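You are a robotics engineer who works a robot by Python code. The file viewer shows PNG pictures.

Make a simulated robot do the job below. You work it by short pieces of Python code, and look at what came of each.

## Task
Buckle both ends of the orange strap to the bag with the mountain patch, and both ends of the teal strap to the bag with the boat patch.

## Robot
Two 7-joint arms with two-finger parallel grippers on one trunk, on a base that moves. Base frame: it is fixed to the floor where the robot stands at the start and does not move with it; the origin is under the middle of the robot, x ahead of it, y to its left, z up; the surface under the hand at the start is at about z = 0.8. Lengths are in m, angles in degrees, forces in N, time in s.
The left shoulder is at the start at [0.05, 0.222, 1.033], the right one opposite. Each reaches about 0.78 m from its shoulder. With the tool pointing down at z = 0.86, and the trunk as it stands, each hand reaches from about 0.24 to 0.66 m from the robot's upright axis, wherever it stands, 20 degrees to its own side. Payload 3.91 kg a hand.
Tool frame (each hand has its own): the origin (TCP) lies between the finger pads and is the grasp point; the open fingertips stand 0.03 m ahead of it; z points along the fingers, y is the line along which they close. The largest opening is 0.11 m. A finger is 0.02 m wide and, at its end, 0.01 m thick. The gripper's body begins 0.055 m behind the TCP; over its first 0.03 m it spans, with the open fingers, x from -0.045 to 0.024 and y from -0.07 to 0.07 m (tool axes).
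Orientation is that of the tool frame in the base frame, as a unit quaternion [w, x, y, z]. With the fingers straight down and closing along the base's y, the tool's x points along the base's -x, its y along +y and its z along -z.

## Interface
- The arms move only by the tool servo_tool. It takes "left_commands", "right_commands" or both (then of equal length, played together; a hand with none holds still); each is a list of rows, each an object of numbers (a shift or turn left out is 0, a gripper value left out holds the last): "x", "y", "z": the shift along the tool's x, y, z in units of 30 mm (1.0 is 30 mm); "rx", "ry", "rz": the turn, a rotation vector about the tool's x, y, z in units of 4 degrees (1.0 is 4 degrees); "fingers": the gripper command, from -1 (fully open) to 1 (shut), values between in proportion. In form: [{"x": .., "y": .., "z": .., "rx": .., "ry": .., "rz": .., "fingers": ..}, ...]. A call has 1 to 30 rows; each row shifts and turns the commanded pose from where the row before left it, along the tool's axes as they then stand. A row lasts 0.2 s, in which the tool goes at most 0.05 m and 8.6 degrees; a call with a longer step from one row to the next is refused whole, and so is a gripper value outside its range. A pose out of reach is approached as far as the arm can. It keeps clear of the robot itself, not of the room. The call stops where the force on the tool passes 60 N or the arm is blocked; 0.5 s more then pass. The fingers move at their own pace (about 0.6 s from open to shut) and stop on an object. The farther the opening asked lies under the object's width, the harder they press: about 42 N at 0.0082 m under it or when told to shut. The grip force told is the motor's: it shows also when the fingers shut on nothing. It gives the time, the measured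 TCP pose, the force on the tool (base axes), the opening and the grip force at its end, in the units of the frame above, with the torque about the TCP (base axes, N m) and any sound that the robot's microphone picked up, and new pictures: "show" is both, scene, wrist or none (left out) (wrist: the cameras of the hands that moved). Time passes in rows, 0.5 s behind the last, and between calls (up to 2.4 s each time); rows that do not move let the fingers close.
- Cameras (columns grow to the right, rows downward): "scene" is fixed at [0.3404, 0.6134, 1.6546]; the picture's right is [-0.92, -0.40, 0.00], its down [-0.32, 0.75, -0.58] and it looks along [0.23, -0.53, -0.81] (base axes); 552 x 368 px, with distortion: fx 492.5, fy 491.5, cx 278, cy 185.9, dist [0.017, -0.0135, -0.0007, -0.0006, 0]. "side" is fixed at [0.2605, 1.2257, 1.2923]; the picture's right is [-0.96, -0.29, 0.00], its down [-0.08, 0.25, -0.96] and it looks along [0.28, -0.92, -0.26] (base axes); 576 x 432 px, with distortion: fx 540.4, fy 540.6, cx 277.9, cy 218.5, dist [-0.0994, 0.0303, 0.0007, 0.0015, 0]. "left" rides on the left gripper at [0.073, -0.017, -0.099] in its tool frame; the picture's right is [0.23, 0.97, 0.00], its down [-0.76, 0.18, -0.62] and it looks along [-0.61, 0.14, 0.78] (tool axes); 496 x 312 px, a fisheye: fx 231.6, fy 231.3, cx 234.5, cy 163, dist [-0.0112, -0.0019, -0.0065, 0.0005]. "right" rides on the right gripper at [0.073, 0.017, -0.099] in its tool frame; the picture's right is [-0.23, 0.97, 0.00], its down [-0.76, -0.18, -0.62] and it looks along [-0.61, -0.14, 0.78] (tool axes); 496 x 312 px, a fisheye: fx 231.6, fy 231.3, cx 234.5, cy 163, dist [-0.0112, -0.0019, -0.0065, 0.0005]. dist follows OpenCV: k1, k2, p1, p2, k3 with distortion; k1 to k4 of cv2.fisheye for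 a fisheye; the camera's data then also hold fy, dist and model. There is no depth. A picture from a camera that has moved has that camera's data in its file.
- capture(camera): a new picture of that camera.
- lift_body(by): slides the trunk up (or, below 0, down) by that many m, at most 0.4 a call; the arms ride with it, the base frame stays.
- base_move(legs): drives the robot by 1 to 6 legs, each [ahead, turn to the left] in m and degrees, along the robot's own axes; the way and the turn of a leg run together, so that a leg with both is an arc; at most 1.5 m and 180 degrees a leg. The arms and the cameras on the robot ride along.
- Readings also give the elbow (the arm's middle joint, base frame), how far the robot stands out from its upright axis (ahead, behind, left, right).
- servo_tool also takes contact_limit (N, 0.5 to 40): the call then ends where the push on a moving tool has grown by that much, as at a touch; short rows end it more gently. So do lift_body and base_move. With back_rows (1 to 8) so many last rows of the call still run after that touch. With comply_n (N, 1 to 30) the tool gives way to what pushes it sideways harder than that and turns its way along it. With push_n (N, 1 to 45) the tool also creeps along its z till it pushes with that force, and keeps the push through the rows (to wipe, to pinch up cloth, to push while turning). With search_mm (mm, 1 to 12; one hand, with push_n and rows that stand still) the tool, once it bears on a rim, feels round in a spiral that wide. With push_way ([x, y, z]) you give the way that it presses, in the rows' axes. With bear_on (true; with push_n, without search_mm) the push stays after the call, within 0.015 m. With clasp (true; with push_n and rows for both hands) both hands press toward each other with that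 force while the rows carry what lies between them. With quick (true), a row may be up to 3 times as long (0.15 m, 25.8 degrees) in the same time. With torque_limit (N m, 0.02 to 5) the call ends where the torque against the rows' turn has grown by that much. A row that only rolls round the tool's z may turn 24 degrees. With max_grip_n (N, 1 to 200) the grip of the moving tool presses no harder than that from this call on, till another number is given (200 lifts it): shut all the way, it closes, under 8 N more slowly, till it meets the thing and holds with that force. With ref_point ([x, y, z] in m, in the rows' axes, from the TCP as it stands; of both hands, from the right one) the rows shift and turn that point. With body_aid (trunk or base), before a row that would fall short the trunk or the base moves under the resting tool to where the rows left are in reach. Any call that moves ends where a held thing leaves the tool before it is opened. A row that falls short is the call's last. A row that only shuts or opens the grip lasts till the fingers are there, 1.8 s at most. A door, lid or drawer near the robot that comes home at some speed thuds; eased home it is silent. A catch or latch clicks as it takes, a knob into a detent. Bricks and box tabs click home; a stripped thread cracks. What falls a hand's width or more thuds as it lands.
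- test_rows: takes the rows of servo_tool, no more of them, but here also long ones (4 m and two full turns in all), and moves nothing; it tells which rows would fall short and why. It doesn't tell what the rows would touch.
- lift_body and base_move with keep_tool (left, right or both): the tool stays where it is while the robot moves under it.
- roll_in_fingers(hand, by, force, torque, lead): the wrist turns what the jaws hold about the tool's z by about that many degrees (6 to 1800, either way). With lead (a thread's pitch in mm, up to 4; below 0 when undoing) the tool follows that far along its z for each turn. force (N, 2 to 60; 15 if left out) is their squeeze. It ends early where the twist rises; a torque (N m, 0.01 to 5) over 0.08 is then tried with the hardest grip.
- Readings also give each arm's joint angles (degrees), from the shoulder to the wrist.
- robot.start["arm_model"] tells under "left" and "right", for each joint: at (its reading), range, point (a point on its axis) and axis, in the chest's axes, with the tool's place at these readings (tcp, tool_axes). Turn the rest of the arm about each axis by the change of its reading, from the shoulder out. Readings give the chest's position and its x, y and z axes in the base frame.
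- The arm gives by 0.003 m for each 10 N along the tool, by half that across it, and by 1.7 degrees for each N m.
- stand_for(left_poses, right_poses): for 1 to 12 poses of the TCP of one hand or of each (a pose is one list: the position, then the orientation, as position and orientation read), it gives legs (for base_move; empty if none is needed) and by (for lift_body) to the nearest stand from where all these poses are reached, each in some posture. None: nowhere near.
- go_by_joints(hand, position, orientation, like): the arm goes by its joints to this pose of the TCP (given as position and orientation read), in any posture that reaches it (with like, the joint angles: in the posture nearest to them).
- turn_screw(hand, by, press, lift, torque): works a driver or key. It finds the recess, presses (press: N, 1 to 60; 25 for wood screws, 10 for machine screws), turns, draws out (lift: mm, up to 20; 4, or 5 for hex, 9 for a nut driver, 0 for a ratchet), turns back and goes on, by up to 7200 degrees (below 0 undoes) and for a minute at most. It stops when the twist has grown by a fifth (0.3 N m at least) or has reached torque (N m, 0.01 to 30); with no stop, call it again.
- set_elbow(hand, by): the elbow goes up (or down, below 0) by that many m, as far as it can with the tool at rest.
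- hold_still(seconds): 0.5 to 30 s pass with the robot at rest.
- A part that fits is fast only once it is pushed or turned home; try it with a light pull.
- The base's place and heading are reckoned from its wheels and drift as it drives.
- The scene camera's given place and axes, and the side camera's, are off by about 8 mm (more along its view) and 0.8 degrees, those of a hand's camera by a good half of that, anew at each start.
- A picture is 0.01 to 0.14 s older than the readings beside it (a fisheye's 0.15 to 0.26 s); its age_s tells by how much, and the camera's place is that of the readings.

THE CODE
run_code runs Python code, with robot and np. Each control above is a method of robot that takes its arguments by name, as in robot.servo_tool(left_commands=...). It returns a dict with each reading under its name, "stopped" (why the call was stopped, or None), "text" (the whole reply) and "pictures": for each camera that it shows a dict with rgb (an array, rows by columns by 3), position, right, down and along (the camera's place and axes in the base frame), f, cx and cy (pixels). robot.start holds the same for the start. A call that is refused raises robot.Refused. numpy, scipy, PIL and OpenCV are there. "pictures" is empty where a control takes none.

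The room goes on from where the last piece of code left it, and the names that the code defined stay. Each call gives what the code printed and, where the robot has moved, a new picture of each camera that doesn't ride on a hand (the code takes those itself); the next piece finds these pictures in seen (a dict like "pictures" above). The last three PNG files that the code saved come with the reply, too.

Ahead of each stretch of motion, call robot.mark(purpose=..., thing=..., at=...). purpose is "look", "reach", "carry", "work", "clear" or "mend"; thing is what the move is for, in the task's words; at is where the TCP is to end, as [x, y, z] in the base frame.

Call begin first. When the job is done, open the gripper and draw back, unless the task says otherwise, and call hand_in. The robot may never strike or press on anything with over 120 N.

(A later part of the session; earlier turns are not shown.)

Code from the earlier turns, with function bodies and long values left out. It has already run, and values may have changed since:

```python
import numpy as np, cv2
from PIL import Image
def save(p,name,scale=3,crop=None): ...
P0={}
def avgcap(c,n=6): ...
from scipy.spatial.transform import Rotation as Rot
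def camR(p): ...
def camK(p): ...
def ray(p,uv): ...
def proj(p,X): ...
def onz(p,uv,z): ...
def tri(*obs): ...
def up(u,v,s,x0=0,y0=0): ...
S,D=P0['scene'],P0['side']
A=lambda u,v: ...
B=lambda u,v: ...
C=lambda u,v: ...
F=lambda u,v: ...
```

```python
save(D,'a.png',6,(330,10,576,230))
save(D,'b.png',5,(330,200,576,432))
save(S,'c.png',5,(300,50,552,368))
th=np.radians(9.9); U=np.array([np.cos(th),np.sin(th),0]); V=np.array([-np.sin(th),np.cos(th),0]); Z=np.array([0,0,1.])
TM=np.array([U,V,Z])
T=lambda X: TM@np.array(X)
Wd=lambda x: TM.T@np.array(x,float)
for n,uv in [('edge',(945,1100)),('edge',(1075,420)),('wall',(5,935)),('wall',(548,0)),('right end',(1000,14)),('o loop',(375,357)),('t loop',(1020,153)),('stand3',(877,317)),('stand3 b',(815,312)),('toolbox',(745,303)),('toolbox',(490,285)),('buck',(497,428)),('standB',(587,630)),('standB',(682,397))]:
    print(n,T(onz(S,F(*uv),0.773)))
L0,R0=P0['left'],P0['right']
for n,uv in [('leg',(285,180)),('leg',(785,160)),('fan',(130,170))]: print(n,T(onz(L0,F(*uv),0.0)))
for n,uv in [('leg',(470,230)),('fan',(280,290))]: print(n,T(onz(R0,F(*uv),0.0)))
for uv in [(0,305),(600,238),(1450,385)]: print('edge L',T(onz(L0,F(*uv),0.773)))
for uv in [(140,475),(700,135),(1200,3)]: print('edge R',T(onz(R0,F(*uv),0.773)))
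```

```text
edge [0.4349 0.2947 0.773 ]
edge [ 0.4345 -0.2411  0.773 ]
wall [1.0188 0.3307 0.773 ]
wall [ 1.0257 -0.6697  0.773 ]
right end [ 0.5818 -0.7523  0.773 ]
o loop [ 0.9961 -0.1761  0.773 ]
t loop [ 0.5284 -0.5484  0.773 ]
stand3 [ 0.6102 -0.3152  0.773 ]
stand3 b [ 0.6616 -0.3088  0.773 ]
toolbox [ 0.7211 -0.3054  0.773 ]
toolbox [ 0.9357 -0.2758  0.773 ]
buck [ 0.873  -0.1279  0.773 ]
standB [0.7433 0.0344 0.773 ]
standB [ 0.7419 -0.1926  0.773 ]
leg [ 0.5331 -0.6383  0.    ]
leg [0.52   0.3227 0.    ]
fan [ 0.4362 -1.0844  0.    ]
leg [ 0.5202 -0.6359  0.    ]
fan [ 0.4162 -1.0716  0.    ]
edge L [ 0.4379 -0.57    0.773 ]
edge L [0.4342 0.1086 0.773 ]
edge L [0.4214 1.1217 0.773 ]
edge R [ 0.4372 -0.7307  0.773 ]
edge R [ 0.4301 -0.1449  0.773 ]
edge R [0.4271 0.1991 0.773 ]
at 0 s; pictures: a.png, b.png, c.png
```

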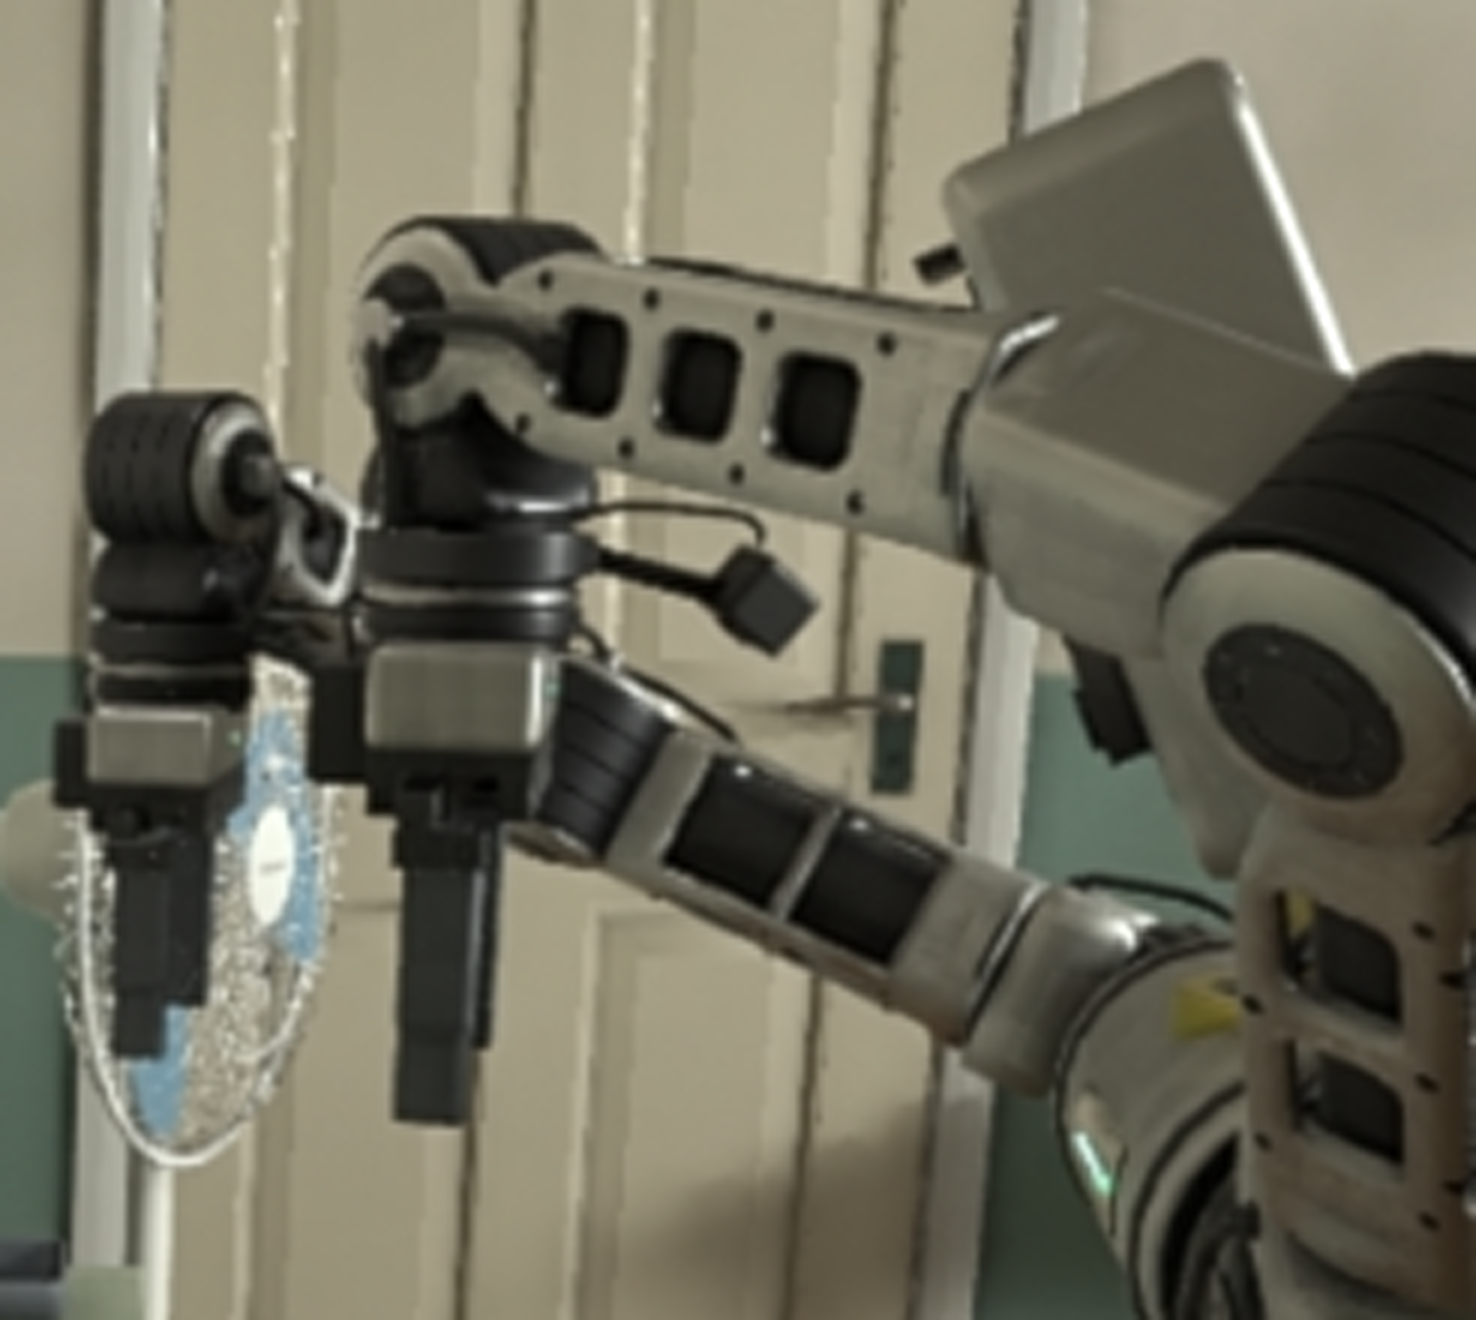

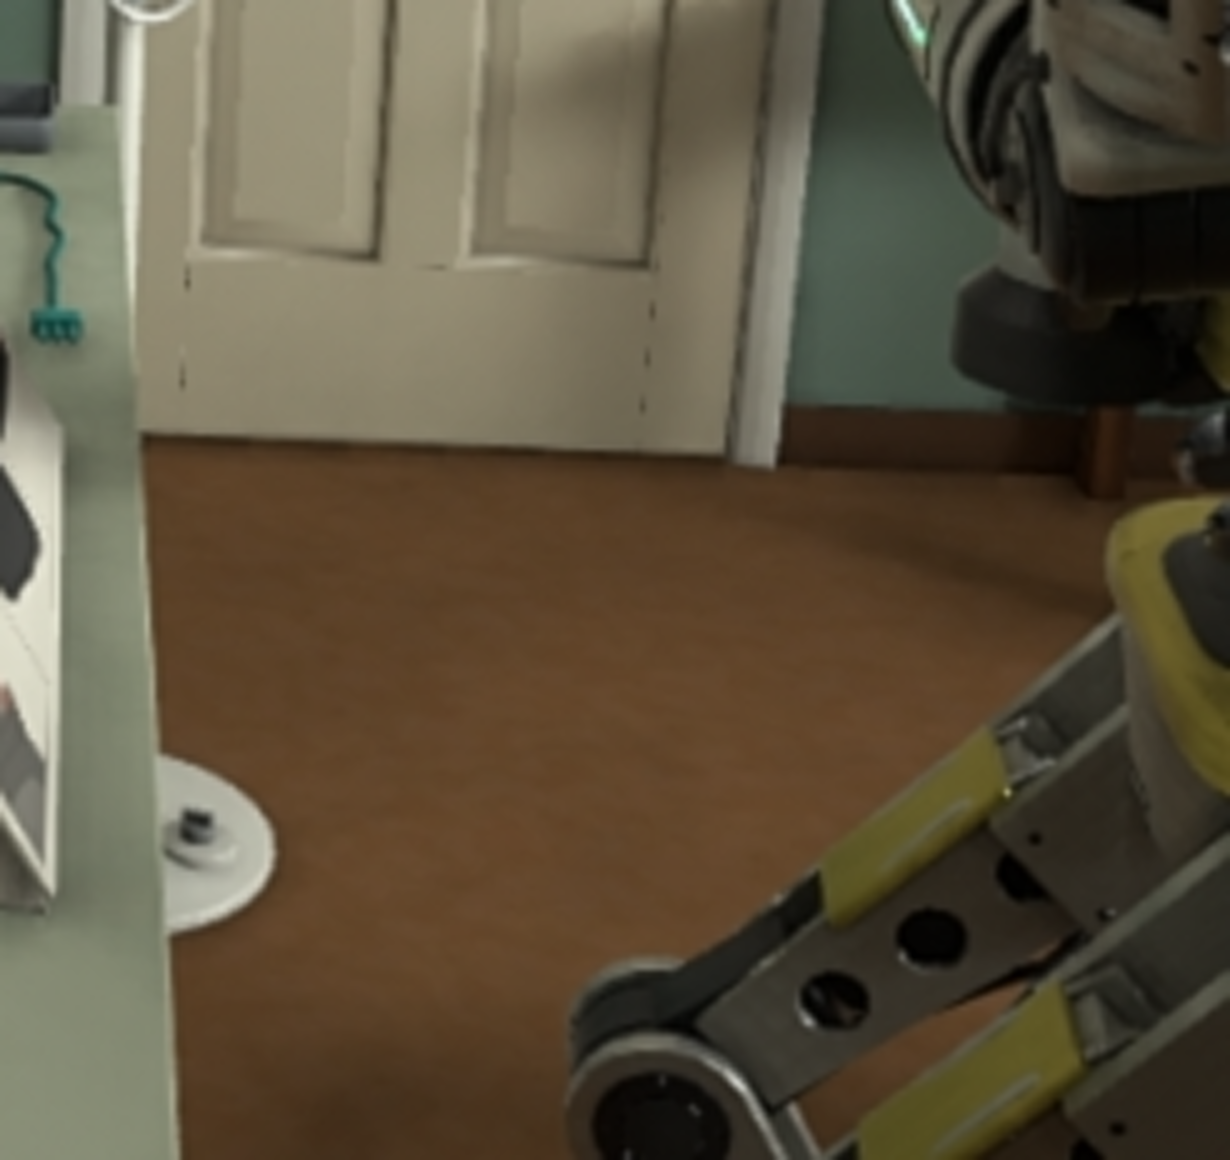

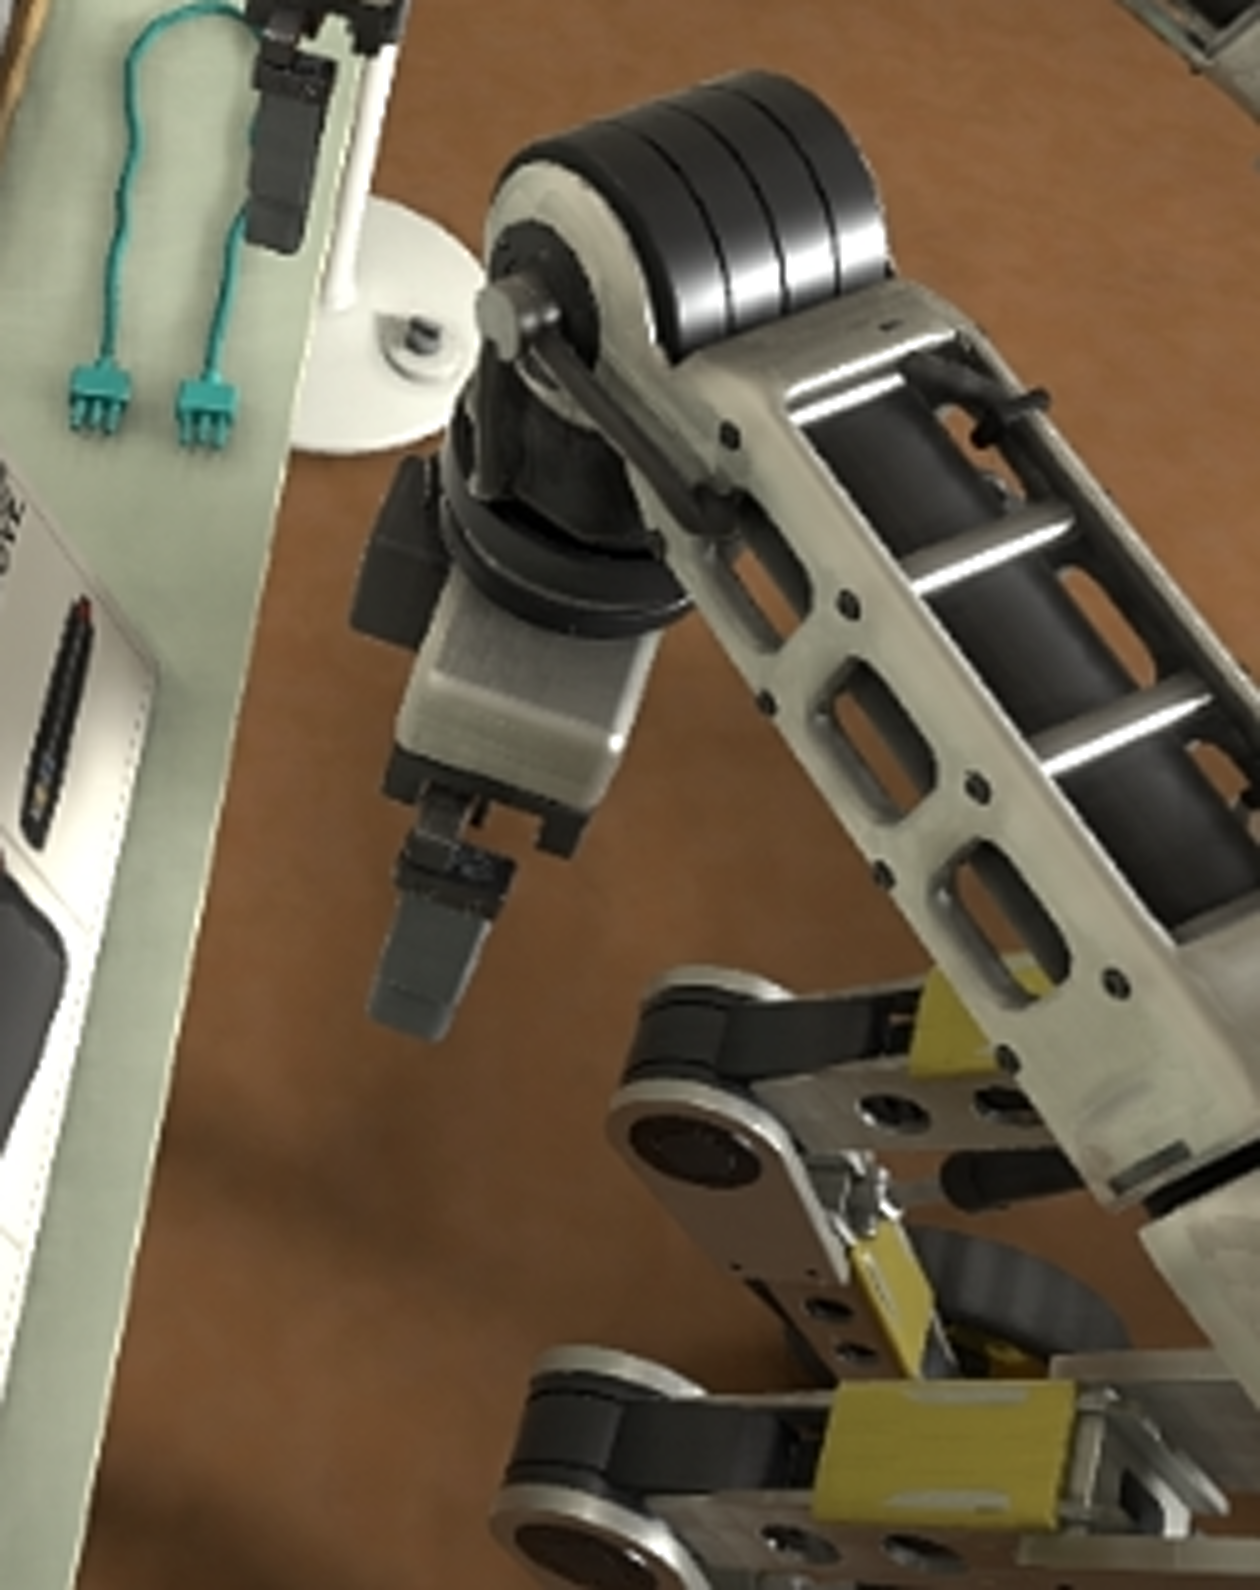

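```python
def ony(p,uv,y):
    o,d=ray(p,uv); return o+d*(y-o[1])/d[1]
Bq=lambda u,v:up(u,v,5,330,200); Aq=lambda u,v:up(u,v,6,330,10); Cq=lambda u,v:up(u,v,5,300,50)
print('knee R',*tri((D,Bq(660,1130)),(S,Cq(695,1150))))
for n,uv in [('pelvis',Bq(1108,550)),('waist',Bq(950,340)),('chest',Aq(1058,1090)),('head',Aq(945,190)),('headcam',Aq(917,262)),('kneefront',Bq(568,1110))]:
    print(n,[ony(D,uv,y) for y in (-0.15,0,0.1)])
for n,uv in [('camtip',Aq(820,600)),('cambot',Aq(778,657)),('camtop',Aq(760,542)),('box',Aq(312,780)),('box top',Aq(312,660)),('ring',Aq(360,560)),('ring',Aq(598,560)),('wrist top',Aq(480,218))]:
    print(n,ony(D,uv,0.225)-np.array(robot.start['left_position']))
print('fingertip',ony(D,Aq(395,1120),0.295)-np.array(robot.start['left_position']),ony(D,Aq(460,1124),0.295)-np.array(robot.start['left_position']))
def quat(R):
    q=Rot.from_matrix(R).as_quat(); return [float(q[3]),float(q[0]),float(q[1]),float(q[2])]
def qR(q): return Rot.from_quat([q[1],q[2],q[3],q[0]]).as_matrix()
def toolR(p,n,a,cam=1):
    a=np.radians(a); z=np.sin(a)*p-np.cos(a)*n; x=cam*(np.cos(a)*p+np.sin(a)*n); return np.array([x,np.cross(z,x),z]).T
for a in (30,45,60):
  for hand in ('left','right'):
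    Rg=toolR(V,Z,a); Ri=toolR(-Z,U,a)
    ps=[list(Wd([0.935,0.11,0.782])-0.02*Rg[:,2])+quat(Rg),list(Wd([0.7645,0.2476,0.955])-0.02*Ri[:,2])+quat(Ri)]
    ps=[[float(x) for x in p] for p in ps]
    r=robot.stand_for(**{hand+'_poses':ps}); print(a,hand,r['text'])
```

```text
knee R [ 0.1506 -0.1151  0.3618] [np.float64(7.4), np.float64(7.4)]
pelvis [array([-0.0429, -0.15  ,  0.7186]), array([-0.0098,  0.    ,  0.7812]), array([0.0122, 0.1   , 0.8229])]
waist [array([ 0.0461, -0.15  ,  0.8228]), array([0.0694, 0.    , 0.874 ]), array([0.085 , 0.1   , 0.9081])]
chest [array([ 0.0993, -0.15  ,  1.0152]), array([0.1169, 0.    , 1.0455]), array([0.1286, 0.1   , 1.0656])]
head [array([ 0.1731, -0.15  ,  1.3671]), array([0.1826, 0.    , 1.359 ]), array([0.189 , 0.1   , 1.3535])]
headcam [array([ 0.1815, -0.15  ,  1.3399]), array([0.1901, 0.    , 1.3347]), array([0.1958, 0.1   , 1.3312])]
kneefront [array([ 0.1912, -0.15  ,  0.3425]), array([0.1987, 0.    , 0.4461]), array([0.2038, 0.1   , 0.5151])]
camtip [-0.1057 -0.0101  0.1079]
cambot [-0.0951 -0.0101  0.0911]
camtop [-0.0877 -0.0101  0.1241]
box [ 0.039  -0.0101  0.0493]
box top [ 0.0407 -0.0101  0.0856]
ring [ 0.0276 -0.0101  0.1159]
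ring [-0.0419 -0.0101  0.1176]
wrist top [-0.0027 -0.0101  0.2152]
fingertip [ 0.0031  0.0599 -0.0395] [-0.0154  0.0599 -0.0394]
30 left legs: None
by: None
30 right legs: [[0.0, 18.4], [0.2372, 0.0], [0.0, 71.6]]
by: 0.0
45 left legs: [[0.225, 0.0], [0.0, -60.0]]
by: 0.0
45 right legs: [[0.0, 33.7], [0.2704, 0.0], [0.0, 56.3]]
by: -0.1
60 left legs: [[0.0, 18.4], [0.2372, 0.0], [0.0, -78.4]]
by: -0.1
60 right legs: [[0.0, 18.4], [0.2372, 0.0], [0.0, 71.6]]
by: 0.0
at 0 s; pictures: scene, side
```

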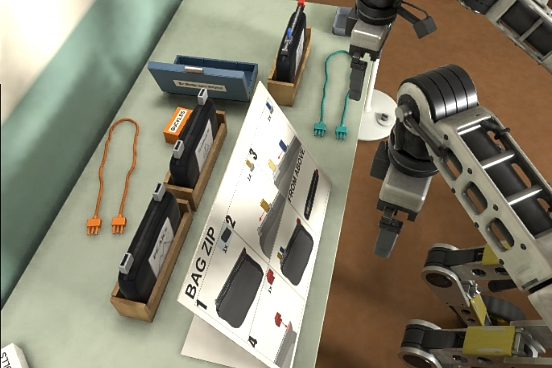

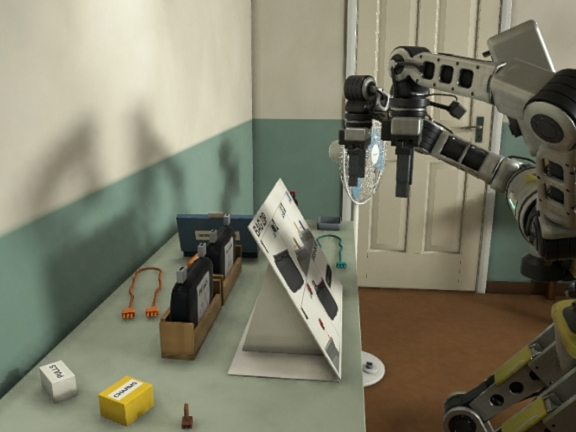

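```python
AM=robot.start['arm_model']
def rodr(a,t):
    K=np.array([[0,-a[2],a[1]],[a[2],0,-a[0]],[-a[1],a[0],0]]); return np.eye(3)+np.sin(t)*K+(1-np.cos(t))*K@K
ARM={}
for h in AM:
    m=AM[h]; ax=np.array(m['axis']); ax/=np.linalg.norm(ax,axis=1)[:,None]
    ARM[h]=dict(at=np.array(m['at']),rng=np.array(m['range']),pt=np.array(m['point']),ax=ax,tcp=np.array(m['tcp']),R=np.array(m['tool_axes']).T)
def fk(h,q,cp=np.zeros(3),cR=np.eye(3)):
    m=ARM[h]; R=cR.copy(); t=np.array(cp,float); pts=[];axs=[]
    for i in range(7):
        p=R@m['pt'][i]+t; a=R@m['ax'][i]; pts.append(p); axs.append(a)
        Q=rodr(a,np.radians(q[i]-m['at'][i])); R=Q@R; t=Q@(t-p)+p
    return R@m['tcp']+t,R@m['R'],np.array(pts),np.array(axs)
# obstacles, table frame
ZT=0.775
BOX={'table':([0.433,-0.76,0.73],[1.03,1.4,ZT]),'wall':([1.03,-2,0],[1.2,2,2]),
'bagM':([0.742,0.07,ZT],[0.787,0.28,0.91]),'bagB':([0.742,-0.178,ZT],[0.787,0.033,0.91]),'stands':([0.735,-0.195,ZT],[0.802,0.295,0.846]),
'buck':([0.82,-0.205,ZT],[0.875,-0.125,0.81]),'toolbox':([0.705,-0.43,ZT],[0.945,-0.24,0.912]),'bag3':([0.61,-0.55,ZT],[0.668,-0.31,0.95])}
SOCKV={'M1':0.2476,'M2':0.1023,'B1':0.0003,'B2':-0.1454}
for k,v in SOCKV.items(): BOX[k]=([0.756,v-0.017,0.9],[0.773,v+0.017,0.941])
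def dbox(P,lo,hi):
    d=np.maximum(np.array(lo)-P,P-np.array(hi)); return np.linalg.norm(np.maximum(d,0),axis=1)+np.minimum(d.max(1),0)
def dcard(P):
    a=np.array([0.466,0.775]);b=np.array([0.623,1.052]);q=P[:,[0,2]];t=np.clip((q-a)@(b-a)/((b-a)@(b-a)),0,1)
    d=np.linalg.norm(q-(a+t[:,None]*(b-a)),axis=1); dv=np.maximum(np.maximum(-0.093-P[:,1],P[:,1]-0.335),0); return np.hypot(d,dv)
def handsph(h,p,R):
    s=-1 if h=='left' else 1
    L=[([0,0,z],0.04) for z in (-0.19,-0.16,-0.13)]+[([0,y,z],0.027) for y in (-0.035,0,0.035) for z in(-0.08,-0.1)]+[([-0.028,y,z],0.018) for y in(-0.015,0.015) for z in (-0.075,-0.1)]+[([0.088,s*0.017,-0.113],0.024),([0.055,s*0.01,-0.125],0.015)]
    return np.array([p+R@np.array(x) for x,r in L]),np.array([r for x,r in L])
def armsph(h,q,cp,cR):
    p,R,pts,ax=fk(h,q,cp,cR); s,e,w=pts[1],pts[3],pts[5]
    P=[s+(e-s)*t for t in np.linspace(0,1,9)]+[e+(w-e)*t for t in np.linspace(0.1,1,9)]+[w+ax[5]*0.025,w-ax[5]*0.025]
    r=[0.06]+[0.052]*7+[0.062]+[0.05]*3+[0.046]*6+[0.036]*2
    Ph,rh=handsph(h,p,R)
    return np.vstack([P,Ph]),np.r_[r,rh]
def clear(P,r,skip=()):
    o={'card':(dcard(P)-r).min()}
    for k,(lo,hi) in BOX.items():
        if k not in skip: o[k]=(dbox(P,lo,hi)-r).min()
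    k=min(o,key=o.get); return o[k],k
def Rz(d): return rodr(np.array([0,0,1.]),np.radians(d))
def jac(p,pts,ax): return np.vstack([np.cross(ax,p-pts).T,ax.T])
def perr(p,R,pt,Rt): return np.r_[pt-p,Rot.from_matrix(Rt@R.T).as_rotvec()]
def ik(h,q0,pt,Rt,cp,cR,it=60,mar=2):
    q=np.array(q0,float); lo,hi=ARM[h]['rng'][:,0]+mar,ARM[h]['rng'][:,1]-mar
    W=np.array([1,1,1,.3,.3,.3])
    for i in range(it):
        p,R,pts,ax=fk(h,q,cp,cR); e=perr(p,R,pt,Rt)*W
        if np.linalg.norm(e)<1e-4: break
        J=jac(p,pts,ax)*W[:,None]
        dq=J.T@np.linalg.solve(J@J.T+1e-4*np.eye(6),e)
        bl=((q<=lo)&(dq<0))|((q>=hi)&(dq>0))
        if bl.any():
            J[:,bl]=0; dq=J.T@np.linalg.solve(J@J.T+1e-4*np.eye(6),e)
        dq=np.degrees(dq); dq*=min(1,20/max(np.abs(dq).max(),1e-9)); q=np.clip(q+dq,lo,hi)
    return q,np.linalg.norm(e)
print([ony(D,Bq(*uv),-0.15) for uv in [(690,985),(1120,615),(1000,745)]])
print([ony(D,Bq(*uv),0.13) for uv in [(870,1125),(1228,840)]])
for uv in [(515,1470),(540,1360),(820,1510),(835,1390),(1070,1385),(1060,1525),(1030,1565),(1055,1360)]: print(uv,[onz(S,Cq(*uv),z) for z in (0.4,0.5,0.6)])
import time; t=time.time()
e1,e2,e3=np.eye(3)
print(fk('left',ARM['left']['at'])[0]); 
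for h in ('left','right'):
    print(h,[np.linalg.norm(fk(h,[0,0,0,j,0,0,0])[2][5]-fk(h,[0,0,0,j,0,0,0])[2][1]).round(3) for j in (2,10,20,30,40,60,90,144)], fk(h,[0,0,0,0,0,0,0])[:3])
```

```text
[array([ 0.1341, -0.15  ,  0.4347]), array([-0.0535, -0.15  ,  0.6837]), array([-0.0056, -0.15  ,  0.6031])]
[array([0.077 , 0.13  , 0.5519]), array([-0.0453,  0.13  ,  0.7125])]
(515, 1470) [array([0.2084, 0.1186, 0.4   ]), array([0.2189, 0.1581, 0.5   ]), array([0.2294, 0.1975, 0.6   ])]
(540, 1360) [array([0.2113, 0.0573, 0.4   ]), array([0.2216, 0.1016, 0.5   ]), array([0.2319, 0.1459, 0.6   ])]
(820, 1510) [array([0.0623, 0.0774, 0.4   ]), array([0.0845, 0.1201, 0.5   ]), array([0.1066, 0.1628, 0.6   ])]
(835, 1390) [array([0.0671, 0.0123, 0.4   ]), array([0.0889, 0.0602, 0.5   ]), array([0.1107, 0.1081, 0.6   ])]
(1070, 1385) [array([-0.044 , -0.0387,  0.4   ]), array([-0.0133,  0.0133,  0.5   ]), array([0.0173, 0.0653, 0.6   ])]
(1060, 1525) [array([-0.0494,  0.0371,  0.4   ]), array([-0.0183,  0.0831,  0.5   ]), array([0.0127, 0.129 , 0.6   ])]
(1030, 1565) [array([-0.0385,  0.0632,  0.4   ]), array([-0.0083,  0.1071,  0.5   ]), array([0.0219, 0.1509, 0.6   ])]
(1055, 1360) [array([-0.0349, -0.0493,  0.4   ]), array([-0.005 ,  0.0035,  0.5   ]), array([0.0249, 0.0564, 0.6   ])]
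[0.3285 0.2349 0.0905]
left [np.float64(0.586), np.float64(0.587), np.float64(0.584), np.float64(0.576), np.float64(0.564), np.float64(0.527), np.float64(0.442), np.float64(0.219)] (array([ 0.0502,  0.2222, -0.7755]), array([[-1.    ,  0.0001,  0.    ],
       [ 0.0001,  1.    , -0.0002],
       [-0.    , -0.0002, -1.    ]]), array([[ 0.05  ,  0.1578,  0.    ],
       [ 0.05  ,  0.2222,  0.    ],
       [ 0.05  ,  0.2222, -0.0893],
       [ 0.0701,  0.2222, -0.2976],
       [ 0.0501,  0.2222, -0.3897],
       [ 0.0502,  0.2222, -0.5855],
       [ 0.0502,  0.2222, -0.6405]]))
right [np.float64(0.586), np.float64(0.587), np.float64(0.584), np.float64(0.576), np.float64(0.564), np.float64(0.527), np.float64(0.442), np.float64(0.219)] (array([ 0.05  , -0.2221, -0.7755]), array([[-1.    , -0.0001, -0.    ],
       [-0.0001,  1.    , -0.    ],
       [ 0.    , -0.    , -1.    ]]), array([[ 0.05  , -0.1578,  0.    ],
       [ 0.05  , -0.2222,  0.    ],
       [ 0.05  , -0.2223, -0.0893],
       [ 0.07  , -0.2222, -0.2976],
       [ 0.05  , -0.2222, -0.3897],
       [ 0.0499, -0.2222, -0.5855],
       [ 0.0499, -0.2222, -0.6405]]))
at 0 s; pictures: none, as the robot has not moved
```

```python
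rng=np.random.default_rng(0)
def gpose(pc,p,n,a,back=0.024):
    R=toolR(np.array(p,float),np.array(n,float),a); return np.array(pc)-back*R[:,2]+0.003*np.array(n),R
def poses(a):
    return {'On':gpose([0.885,0.101,0.781],e2,e3,a),'Of':gpose([0.9355,0.115,0.781],e2,e3,a),
     'Tn':gpose([0.4736,-0.2576,0.781],e2,e3,a),'Tf':gpose([0.525,-0.26,0.781],e2,e3,a),
     **{k:gpose([0.7645,v,0.951],-e3,e1,a) for k,v in SOCKV.items()},
     **{k+'u':gpose([0.7645,v,1.0],-e3,e1,a) for k,v in SOCKV.items()}}
# closed form arm: swivel parameterisation
def ikall(h,pt,Rt,cp,cR,sw):
    s=1 if h=='left' else -1
    Sh=cp+cR@np.array([0.05,s*0.2222,0]); Wp=pt-0.19*Rt[:,2]; d=np.linalg.norm(Wp-Sh)
    l1=np.hypot(0.2976,0.02); l2=np.hypot(0.2879,0.02); off=np.arctan2(.02,.2976)+np.arctan2(.02,.2879)
    if d>l1+l2-1e-4: return []
    bend=np.arccos((d*d-l1*l1-l2*l2)/(2*l1*l2)); n=(Wp-Sh)/d
    upv=e3-n*n[2]; upv/=np.linalg.norm(upv); out=np.cross(upv,n)*s
    x=(d*d+l1*l1-l2*l2)/(2*d); r=np.sqrt(l1*l1-x*x)
    return [Sh+n*x+r*(np.cos(np.radians(w))*upv+np.sin(np.radians(w))*out) for w in sw]
Z0={h:fk(h,[0]*7) for h in ARM}
for h in ARM: print(h,Z0[h][3].round(2))
```

```text
left [[ 0. -1.  0.]
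 [ 1.  0.  0.]
 [-0. -0.  1.]
 [-0. -1. -0.]
 [-0.  0.  1.]
 [-0. -1.  0.]
 [-0.  0.  1.]]
right [[ 0. -1.  0.]
 [-1.  0.  0.]
 [-0. -0. -1.]
 [ 0. -1. -0.]
 [-0.  0. -1.]
 [ 0. -1.  0.]
 [-0. -0. -1.]]
at 0 s; pictures: none, as the robot has not moved
```

```python
def wrap(a): return (a+180)%360-180
def ikc(h,pt,Rt,cp,cR,w):
    s=1 if h=='left' else -1
    E=ikall(h,pt,Rt,cp,cR,[w])
    if not E: return []
    Sh=cp+cR@np.array([0.05,s*0.2222,0]); Wp=pt-0.19*Rt[:,2]; E=E[0]
    u=cR.T@(E-Sh); f=cR.T@(Wp-E); u/=np.linalg.norm(u); f/=np.linalg.norm(f)
    a1=np.arctan2(.02,.2976);a2=np.arctan2(.02,.2879)
    bend=np.arccos(np.clip(u@f,-1,1)); q4=bend+a1+a2
    hng=np.cross(u,f); hng/=np.linalg.norm(hng); y=-hng
    u0=np.array([np.sin(a1),0,-np.cos(a1)])
    R3=np.array([u,y,np.cross(u,y)]).T@np.array([u0,e2,np.cross(u0,e2)])
    R4=R3@rodr(-e2,q4); Rw=R4.T@cR.T@Rt@np.diag([-1,1,-1.])
    A_=Rot.from_matrix(R3).as_euler('YXZ',degrees=True); B_=Rot.from_matrix(Rw).as_euler('ZYZ',degrees=True)
    out=[]
    for A2 in (A_,[A_[0]+180,180-A_[1],A_[2]+180]):
        for B2 in (B_,[B_[0]+180,-B_[1],B_[2]+180]):
            q=wrap(np.array([-A2[0],s*A2[1],s*A2[2],np.degrees(q4),s*B2[0],-B2[1],s*B2[2]]))
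            m=np.minimum(q-ARM[h]['rng'][:,0],ARM[h]['rng'][:,1]-q).min()
            if m>0: out.append((q,m))
    return out
Ps=poses(45)
cp=np.array([0.38,0.2,1.15]);cR=Rz(0)
for q,m in ikc('right',*Ps['M2'],cp,cR,30): print(q,m,perr(*fk('right',q,cp,cR)[:2],*Ps['M2']))
def best(h,P,cp,cR,sws=range(-30,121,15),mm=6):
    b=None
    for w in sws:
        for q,m in ikc(h,*P,cp,cR,w):
            if m<mm: continue
            Pp,r=armsph(h,q,cp,cR); c,k=clear(Pp[:20],r[:20])
            if b is None or c>b[0]: b=(round(c,3),k,w,q.round(0),round(m))
    return b
for a in (35,45,55):
    Ps=poses(a)
    for k in ('On','Of','Tn','Tf','M1','B2'):
        Ph,rh=handsph('right',*Ps[k]); print(a,k,clear(Ph,rh))
t=time.time()
res=[]
for h in('right','left'):
  s=1 if h=='left' else -1
  for a in (40,50):
    Ps=poses(a)
    for hd in (0,20,40):
      for sv in (-0.15,-0.05,0.05,0.15):
        for z in (1.12,1.2):
            cR=Rz(-s*hd); su=0.42 if hd==0 else 0.44
            cp=np.array([su,sv,z])-cR@np.array([0.05,s*0.2222,0])
            bs=[best(h,Ps[k],cp,cR) for k in ('Of','On','M1','M2')]
            if all(bs): res.append((min(b[0] for b in bs),h,a,hd,sv,z,[(b[0],b[1],b[2]) for b in bs]))
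res.sort(reverse=True)
for r in res[:25]: print(r)
print(time.time()-t)
```

```text
35 On (np.float64(0.026309100273352707), 'stands')
35 Of (np.float64(0.0325), 'wall')
35 Tn (np.float64(0.05603591216678096), 'table')
35 Tf (np.float64(0.022999999999999934), 'bag3')
35 M1 (np.float64(0.04720146252215577), 'wall')
35 B2 (np.float64(0.04720146252215577), 'wall')
45 On (np.float64(0.022367509050166583), 'stands')
45 Of (np.float64(0.0325), 'wall')
45 Tn (np.float64(0.0412045814642449), 'table')
45 Tf (np.float64(0.022999999999999934), 'bag3')
45 M1 (np.float64(0.07117914882607881), 'wall')
45 B2 (np.float64(0.07117914882607881), 'wall')
55 On (np.float64(0.020999999999999932), 'stands')
55 Of (np.float64(0.024847809958661777), 'table')
55 Tn (np.float64(0.024847809958661777), 'table')
55 Tf (np.float64(0.022999999999999934), 'bag3')
55 M1 (np.float64(0.08251673300886728), 'M1')
55 B2 (np.float64(0.08251673300886728), 'B2')
(np.float64(0.046), 'right', 40, 40, 0.05, 1.2, [(np.float64(0.046), 'wall', 30), (np.float64(0.048), 'B1', 45), (np.float64(0.052), 'wall', 45), (np.float64(0.053), 'wall', 60)])
(np.float64(0.043), 'right', 40, 20, 0.05, 1.2, [(np.float64(0.043), 'card', 45), (np.float64(0.048), 'B1', 45), (np.float64(0.052), 'wall', 45), (np.float64(0.053), 'wall', 60)])
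(np.float64(0.04), 'left', 40, 40, 0.05, 1.2, [(np.float64(0.04), 'wall', 45), (np.float64(0.046), 'bagB', 45), (np.float64(0.053), 'wall', -30), (np.float64(0.053), 'wall', -30)])
(np.float64(0.036), 'right', 50, 40, -0.05, 1.2, [(np.float64(0.036), 'card', 30), (np.float64(0.038), 'B2', 45), (np.float64(0.075), 'wall', 45), (np.float64(0.075), 'wall', 60)])
(np.float64(0.032), 'left', 50, 40, -0.05, 1.2, [(np.float64(0.036), 'card', 30), (np.float64(0.032), 'B1', 45), (np.float64(0.079), 'wall', -15), (np.float64(0.079), 'wall', -15)])
(np.float64(0.028), 'right', 50, 20, -0.05, 1.2, [(np.float64(0.028), 'card', 45), (np.float64(0.038), 'B2', 45), (np.float64(0.075), 'wall', 45), (np.float64(0.075), 'wall', 60)])
(np.float64(0.026), 'right', 40, 40, 0.15, 1.2, [(np.float64(0.026), 'card', 15), (np.float64(0.041), 'B1', 30), (np.float64(0.052), 'wall', 60), (np.float64(0.053), 'wall', -30)])
(np.float64(0.023), 'right', 50, 40, 0.05, 1.2, [(np.float64(0.023), 'card', 30), (np.float64(0.038), 'bagB', 30), (np.float64(0.075), 'wall', 60), (np.float64(0.079), 'wall', 30)])
(np.float64(0.023), 'right', 50, 20, 0.05, 1.2, [(np.float64(0.023), 'card', 30), (np.float64(0.033), 'bagB', 45), (np.float64(0.076), 'wall', 45), (np.float64(0.077), 'wall', 60)])
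(np.float64(0.023), 'right', 40, 20, 0.15, 1.2, [(np.float64(0.023), 'card', 30), (np.float64(0.037), 'B1', 45), (np.float64(0.052), 'wall', 60), (np.float64(0.053), 'wall', 60)])
(np.float64(0.021), 'right', 40, 0, 0.05, 1.2, [(np.float64(0.021), 'card', 45), (np.float64(0.043), 'B1', 45), (np.float64(0.052), 'wall', 60), (np.float64(0.053), 'wall', 45)])
(np.float64(0.021), 'left', 40, 40, 0.15, 1.2, [(np.float64(0.021), 'card', 45), (np.float64(0.046), 'bagB', 45), (np.float64(0.053), 'wall', -30), (np.float64(0.053), 'wall', 60)])
(np.float64(0.019), 'left', 50, 40, 0.05, 1.2, [(np.float64(0.019), 'card', 45), (np.float64(0.032), 'B1', 45), (np.float64(0.079), 'wall', -15), (np.float64(0.079), 'wall', -30)])
(np.float64(0.019), 'left', 50, 20, 0.05, 1.2, [(np.float64(0.019), 'card', 45), (np.float64(0.032), 'B1', 45), (np.float64(0.079), 'wall', -30), (np.float64(0.079), 'wall', 30)])
(np.float64(0.01), 'left', 40, 20, 0.05, 1.12, [(np.float64(0.014), 'card', 45), (np.float64(0.01), 'card', 60), (np.float64(0.053), 'wall', -30), (np.float64(0.053), 'wall', 30)])
(np.float64(0.009), 'right', 40, 20, 0.05, 1.12, [(np.float64(0.016), 'card', 45), (np.float64(0.009), 'card', 60), (np.float64(0.052), 'wall', 45), (np.float64(0.052), 'wall', 60)])
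(np.float64(0.009), 'left', 40, 40, 0.05, 1.12, [(np.float64(0.014), 'card', 45), (np.float64(0.009), 'card', 60), (np.float64(0.053), 'wall', -30), (np.float64(0.053), 'wall', -30)])
(np.float64(0.004), 'right', 50, 40, -0.05, 1.12, [(np.float64(0.004), 'card', 45), (np.float64(0.018), 'B2', 60), (np.float64(0.059), 'card', 45), (np.float64(0.076), 'wall', 45)])
(np.float64(0.004), 'right', 50, 20, -0.05, 1.12, [(np.float64(0.004), 'card', 45), (np.float64(0.018), 'B2', 60), (np.float64(0.059), 'card', 45), (np.float64(0.063), 'card', 60)])
(np.float64(0.003), 'left', 40, 40, 0.15, 1.12, [(np.float64(0.003), 'card', 45), (np.float64(0.003), 'card', 60), (np.float64(0.053), 'wall', -30), (np.float64(0.053), 'wall', -30)])
(np.float64(0.0), 'right', 40, 40, 0.15, 1.12, [(np.float64(0.0), 'card', 45), (np.float64(0.043), 'B1', 15), (np.float64(0.053), 'wall', 30), (np.float64(0.053), 'wall', 15)])
(np.float64(-0.001), 'left', 50, 20, 0.05, 1.12, [(np.float64(-0.001), 'card', 45), (np.float64(0.015), 'card', 45), (np.float64(0.079), 'wall', 15), (np.float64(0.079), 'wall', 30)])
(np.float64(-0.002), 'left', 50, 40, -0.05, 1.12, [(np.float64(0.003), 'card', 45), (np.float64(-0.002), 'card', 60), (np.float64(0.079), 'wall', 15), (np.float64(0.079), 'wall', 0)])
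(np.float64(-0.002), 'left', 50, 20, -0.05, 1.12, [(np.float64(0.003), 'card', 45), (np.float64(-0.002), 'card', 60), (np.float64(0.079), 'wall', 0), (np.float64(0.079), 'wall', -30)])
(np.float64(-0.003), 'left', 50, 40, 0.05, 1.12, [(np.float64(-0.001), 'card', 45), (np.float64(-0.003), 'card', 60), (np.float64(0.079), 'wall', 15), (np.float64(0.079), 'wall', -15)])
2.3889365196228027
at 0 s; pictures: none, as the robot has not moved
```

```python
Ps=poses(45)
def stand(su,sv,z,hd,h='right'):
    s=1 if h=='left' else -1
    cR=Rz(hd); return np.array([su,sv,z])-cR@np.array([0.05,s*0.2222,0]),cR
cp,cR=stand(0.44,0.02,1.2,30); print(cp)
for k in ('Tn','Tf','B2','B1','On','Of','M2','M1'):
    print(k)
    for w in range(-30,121,15):
        for q,m in ikc('right',*Ps[k],cp,cR,w):
            P_,r_=armsph('right',q,cp,cR); c,kk=clear(P_[:20],r_[:20])
            print('  ',w,q.round(0),round(m),round(c,3),kk,np.linalg.norm(perr(*fk('right',q,cp,cR)[:2],*Ps[k])).round(4))
```

```text
[0.2856 0.1874 1.2   ]
Tn
   -30 [  98.   99.  147.   69. -146.  -74.  -15.] 0 0.076 bag3 0.0003
   -30 [ 98.  99. 147.  69.  34.  74. 165.] 0 0.076 bag3 0.0002
   60 [ 104.  146. -139.   69.  125.  -83.   33.] 1 0.079 bag3 0.0003
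   60 [ 104.  146. -139.   69.  -55.   83. -147.] 1 0.079 bag3 0.0002
   90 [-62.  23.  59.  69. 100. -99.  39.] 4 0.081 bag3 0.0003
   90 [ -62.   23.   59.   69.  -80.   99. -141.] 4 0.081 bag3 0.0002
   105 [ -54.   20.   68.   69.   88. -108.   40.] 7 0.081 bag3 0.0003
   105 [ -54.   20.   68.   69.  -92.  108. -140.] 7 0.081 bag3 0.0003
Tf
   -30 [ -56.   86.  -59.   66. -142.  -77.  -11.] 10 0.024 bag3 0.0003
   -30 [-56.  86. -59.  66.  38.  77. 169.] 3 0.025 bag3 0.0001
   -30 [ 124.   94.  121.   66. -142.  -77.  -11.] 22 0.024 bag3 0.0003
   -30 [124.  94. 121.  66.  38.  77. 169.] 3 0.025 bag3 0.0002
   60 [ 106.  138. -142.   66.  129.  -82.   36.] 5 0.029 bag3 0.0003
   60 [ 106.  138. -142.   66.  -51.   82. -144.] 5 0.029 bag3 0.0002
   75 [ 113.  144. -133.   66.  116.  -89.   40.] 3 0.03 bag3 0.0003
   75 [ 113.  144. -133.   66.  -64.   89. -140.] 3 0.03 bag3 0.0002
   90 [-60.  31.  55.  66. 104. -97.  43.] 6 0.031 bag3 0.0003
   90 [ -60.   31.   55.   66.  -76.   97. -137.] 6 0.031 bag3 0.0002
   105 [ -52.   27.   64.   66.   92. -105.   44.] 10 0.031 bag3 0.0003
   105 [ -52.   27.   64.   66.  -88.  105. -136.] 10 0.031 bag3 0.0003
   120 [ -43.   24.   73.   66.   79. -113.   44.] 2 0.031 bag3 0.0003
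   120 [ -43.   24.   73.   66. -101.  113. -136.] 2 0.031 bag3 0.0003
B2
   -30 [110.  32. 139.  65.  12.  89. -30.] 8 0.065 wall 0.0003
   -15 [-65. 142. -32.  65.  -1.  89. -22.] 1 0.065 wall 0.0002
   0 [-60. 135. -22.  65. -13.  90. -14.] 6 0.065 wall 0.0002
   15 [-56. 128. -12.  65. -26.  92.  -6.] 10 0.065 wall 0.0002
   30 [-55. 120.  -1.  65. -38.  97.   1.] 11 0.065 wall 0.0002
   45 [-57. 112.  14.  65. -50. 102.   7.] 9 0.065 wall 0.0002
   60 [ 113.   75. -143.   65.  119. -109. -168.] 4 0.065 wall 0.0002
   60 [ 113.   75. -143.   65.  -61.  109.   12.] 4 0.065 wall 0.0002
B1
   -30 [ 111.   13.  144.   75. -157.  -89.  160.] 3 0.065 wall 0.0003
   -30 [111.  13. 144.  75.  23.  89. -20.] 3 0.065 wall 0.0003
   15 [-59. 142.  -4.  75. -14.  87.   8.] 5 0.065 wall 0.0002
   30 [ -59.  133.    8.   75.  154.  -90. -164.] 7 0.065 wall 0.0002
   30 [-59. 133.   8.  75. -26.  90.  16.] 7 0.065 wall 0.0002
   45 [ -63.  125.   23.   75.  142.  -95. -156.] 3 0.065 wall 0.0002
   45 [-63. 125.  23.  75. -38.  95.  24.] 3 0.065 wall 0.0002
   60 [ 107.   63. -136.   75.  131. -101. -149.] 11 0.065 wall 0.0002
   60 [ 107.   63. -136.   75.  -49.  101.   31.] 11 0.065 wall 0.0002
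   75 [  89.   68. -108.   75.  121. -108. -143.] 7 0.065 wall 0.0002
   75 [  89.   68. -108.   75.  -59.  108.   37.] 7 0.065 wall 0.0002
On
   45 [  75.   59. -130.   62.    2.   43. -119.] 17 0.045 bagB 0.0002
   60 [  61.   63. -104.   62.  161.  -44.   72.] 3 0.036 card 0.0003
   60 [  61.   63. -104.   62.  -19.   44. -108.] 43 0.036 card 0.0002
   75 [ 45.  63. -76.  62. 142. -48.  82.] 22 0.014 card 0.0003
   75 [ 45.  63. -76.  62. -38.  48. -98.] 60 0.014 card 0.0002
   90 [ 31.  59. -51.  62. 125. -54.  89.] 39 -0.007 card 0.0003
   90 [ 31.  59. -51.  62. -55.  54. -91.] 60 -0.007 card 0.0002
   105 [ 22.  54. -31.  62. 109. -61.  93.] 54 -0.02 card 0.0002
   105 [ 22.  54. -31.  62. -71.  61. -87.] 54 -0.02 card 0.0002
   120 [ 17.  47. -14.  62.  96. -69.  95.] 46 -0.031 card 0.0002
   120 [ 17.  47. -14.  62. -84.  69. -85.] 46 -0.031 card 0.0003
Of
   30 [  75.   45. -142.   40. -160.  -56.   59.] 4 0.045 card 0.0003
   30 [  75.   45. -142.   40.   20.   56. -121.] 5 0.045 card 0.0003
   45 [  69.   49. -124.   40.    2.   55. -115.] 23 0.035 card 0.0003
   60 [  62.   51. -105.   40.  -16.   55. -109.] 38 0.023 card 0.0003
   75 [ 54.  51. -84.  40. 147. -58.  77.] 17 0.008 card 0.0003
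   75 [  54.   51.  -84.   40.  -33.   58. -103.] 38 0.008 card 0.0002
   90 [ 47.  50. -64.  40. 131. -61.  81.] 33 -0.01 card 0.0003
   90 [ 47.  50. -64.  40. -49.  61. -99.] 38 -0.01 card 0.0002
   105 [ 41.  47. -46.  40. 115. -65.  84.] 38 -0.026 card 0.0003
   105 [ 41.  47. -46.  40. -65.  65. -96.] 38 -0.026 card 0.0002
   120 [ 37.  43. -29.  40. 100. -70.  86.] 38 -0.038 card 0.0002
   120 [ 37.  43. -29.  40. -80.  70. -94.] 38 -0.038 card 0.0003
M2
   30 [ -66.  144.   17.   73.  162.  -88. -156.] 0 0.065 wall 0.0002
   30 [-66. 144.  17.  73. -18.  88.  24.] 0 0.065 wall 0.0001
   60 [ 101.   50. -130.   73.  138.  -97. -140.] 17 0.064 wall 0.0002
   60 [ 101.   50. -130.   73.  -42.   97.   40.] 17 0.064 wall 0.0002
   75 [  89.   54. -108.   73.  127. -104. -134.] 11 0.062 wall 0.0002
   75 [  89.   54. -108.   73.  -53.  104.   46.] 11 0.062 wall 0.0002
   90 [  74.   55.  -83.   73.  117. -111. -129.] 4 0.06 card 0.0002
   90 [ 74.  55. -83.  73. -63. 111.  51.] 4 0.06 card 0.0002
M1
   45 [  99.   23. -139.   54.  159.  -94. -140.] 5 0.064 wall 0.0003
   45 [  99.   23. -139.   54.  -21.   94.   40.] 8 0.064 wall 0.0002
   60 [  94.   27. -123.   54.  146.  -98. -133.] 17 0.062 wall 0.0003
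   60 [  94.   27. -123.   54.  -34.   98.   47.] 17 0.062 wall 0.0002
   75 [  87.   30. -106.   54.  134. -102. -128.] 13 0.061 wall 0.0002
   75 [  87.   30. -106.   54.  -46.  102.   52.] 13 0.061 wall 0.0002
   90 [  79.   31.  -89.   54.  122. -108. -124.] 7 0.061 wall 0.0002
   90 [ 79.  31. -89.  54. -58. 108.  56.] 7 0.06 wall 0.0002
   105 [  71.   30.  -72.   54.  110. -114. -120.] 1 0.042 card 0.0002
   105 [ 71.  30. -72.  54. -70. 114.  60.] 1 0.042 card 0.0002
at 0 s; pictures: none, as the robot has not moved
```

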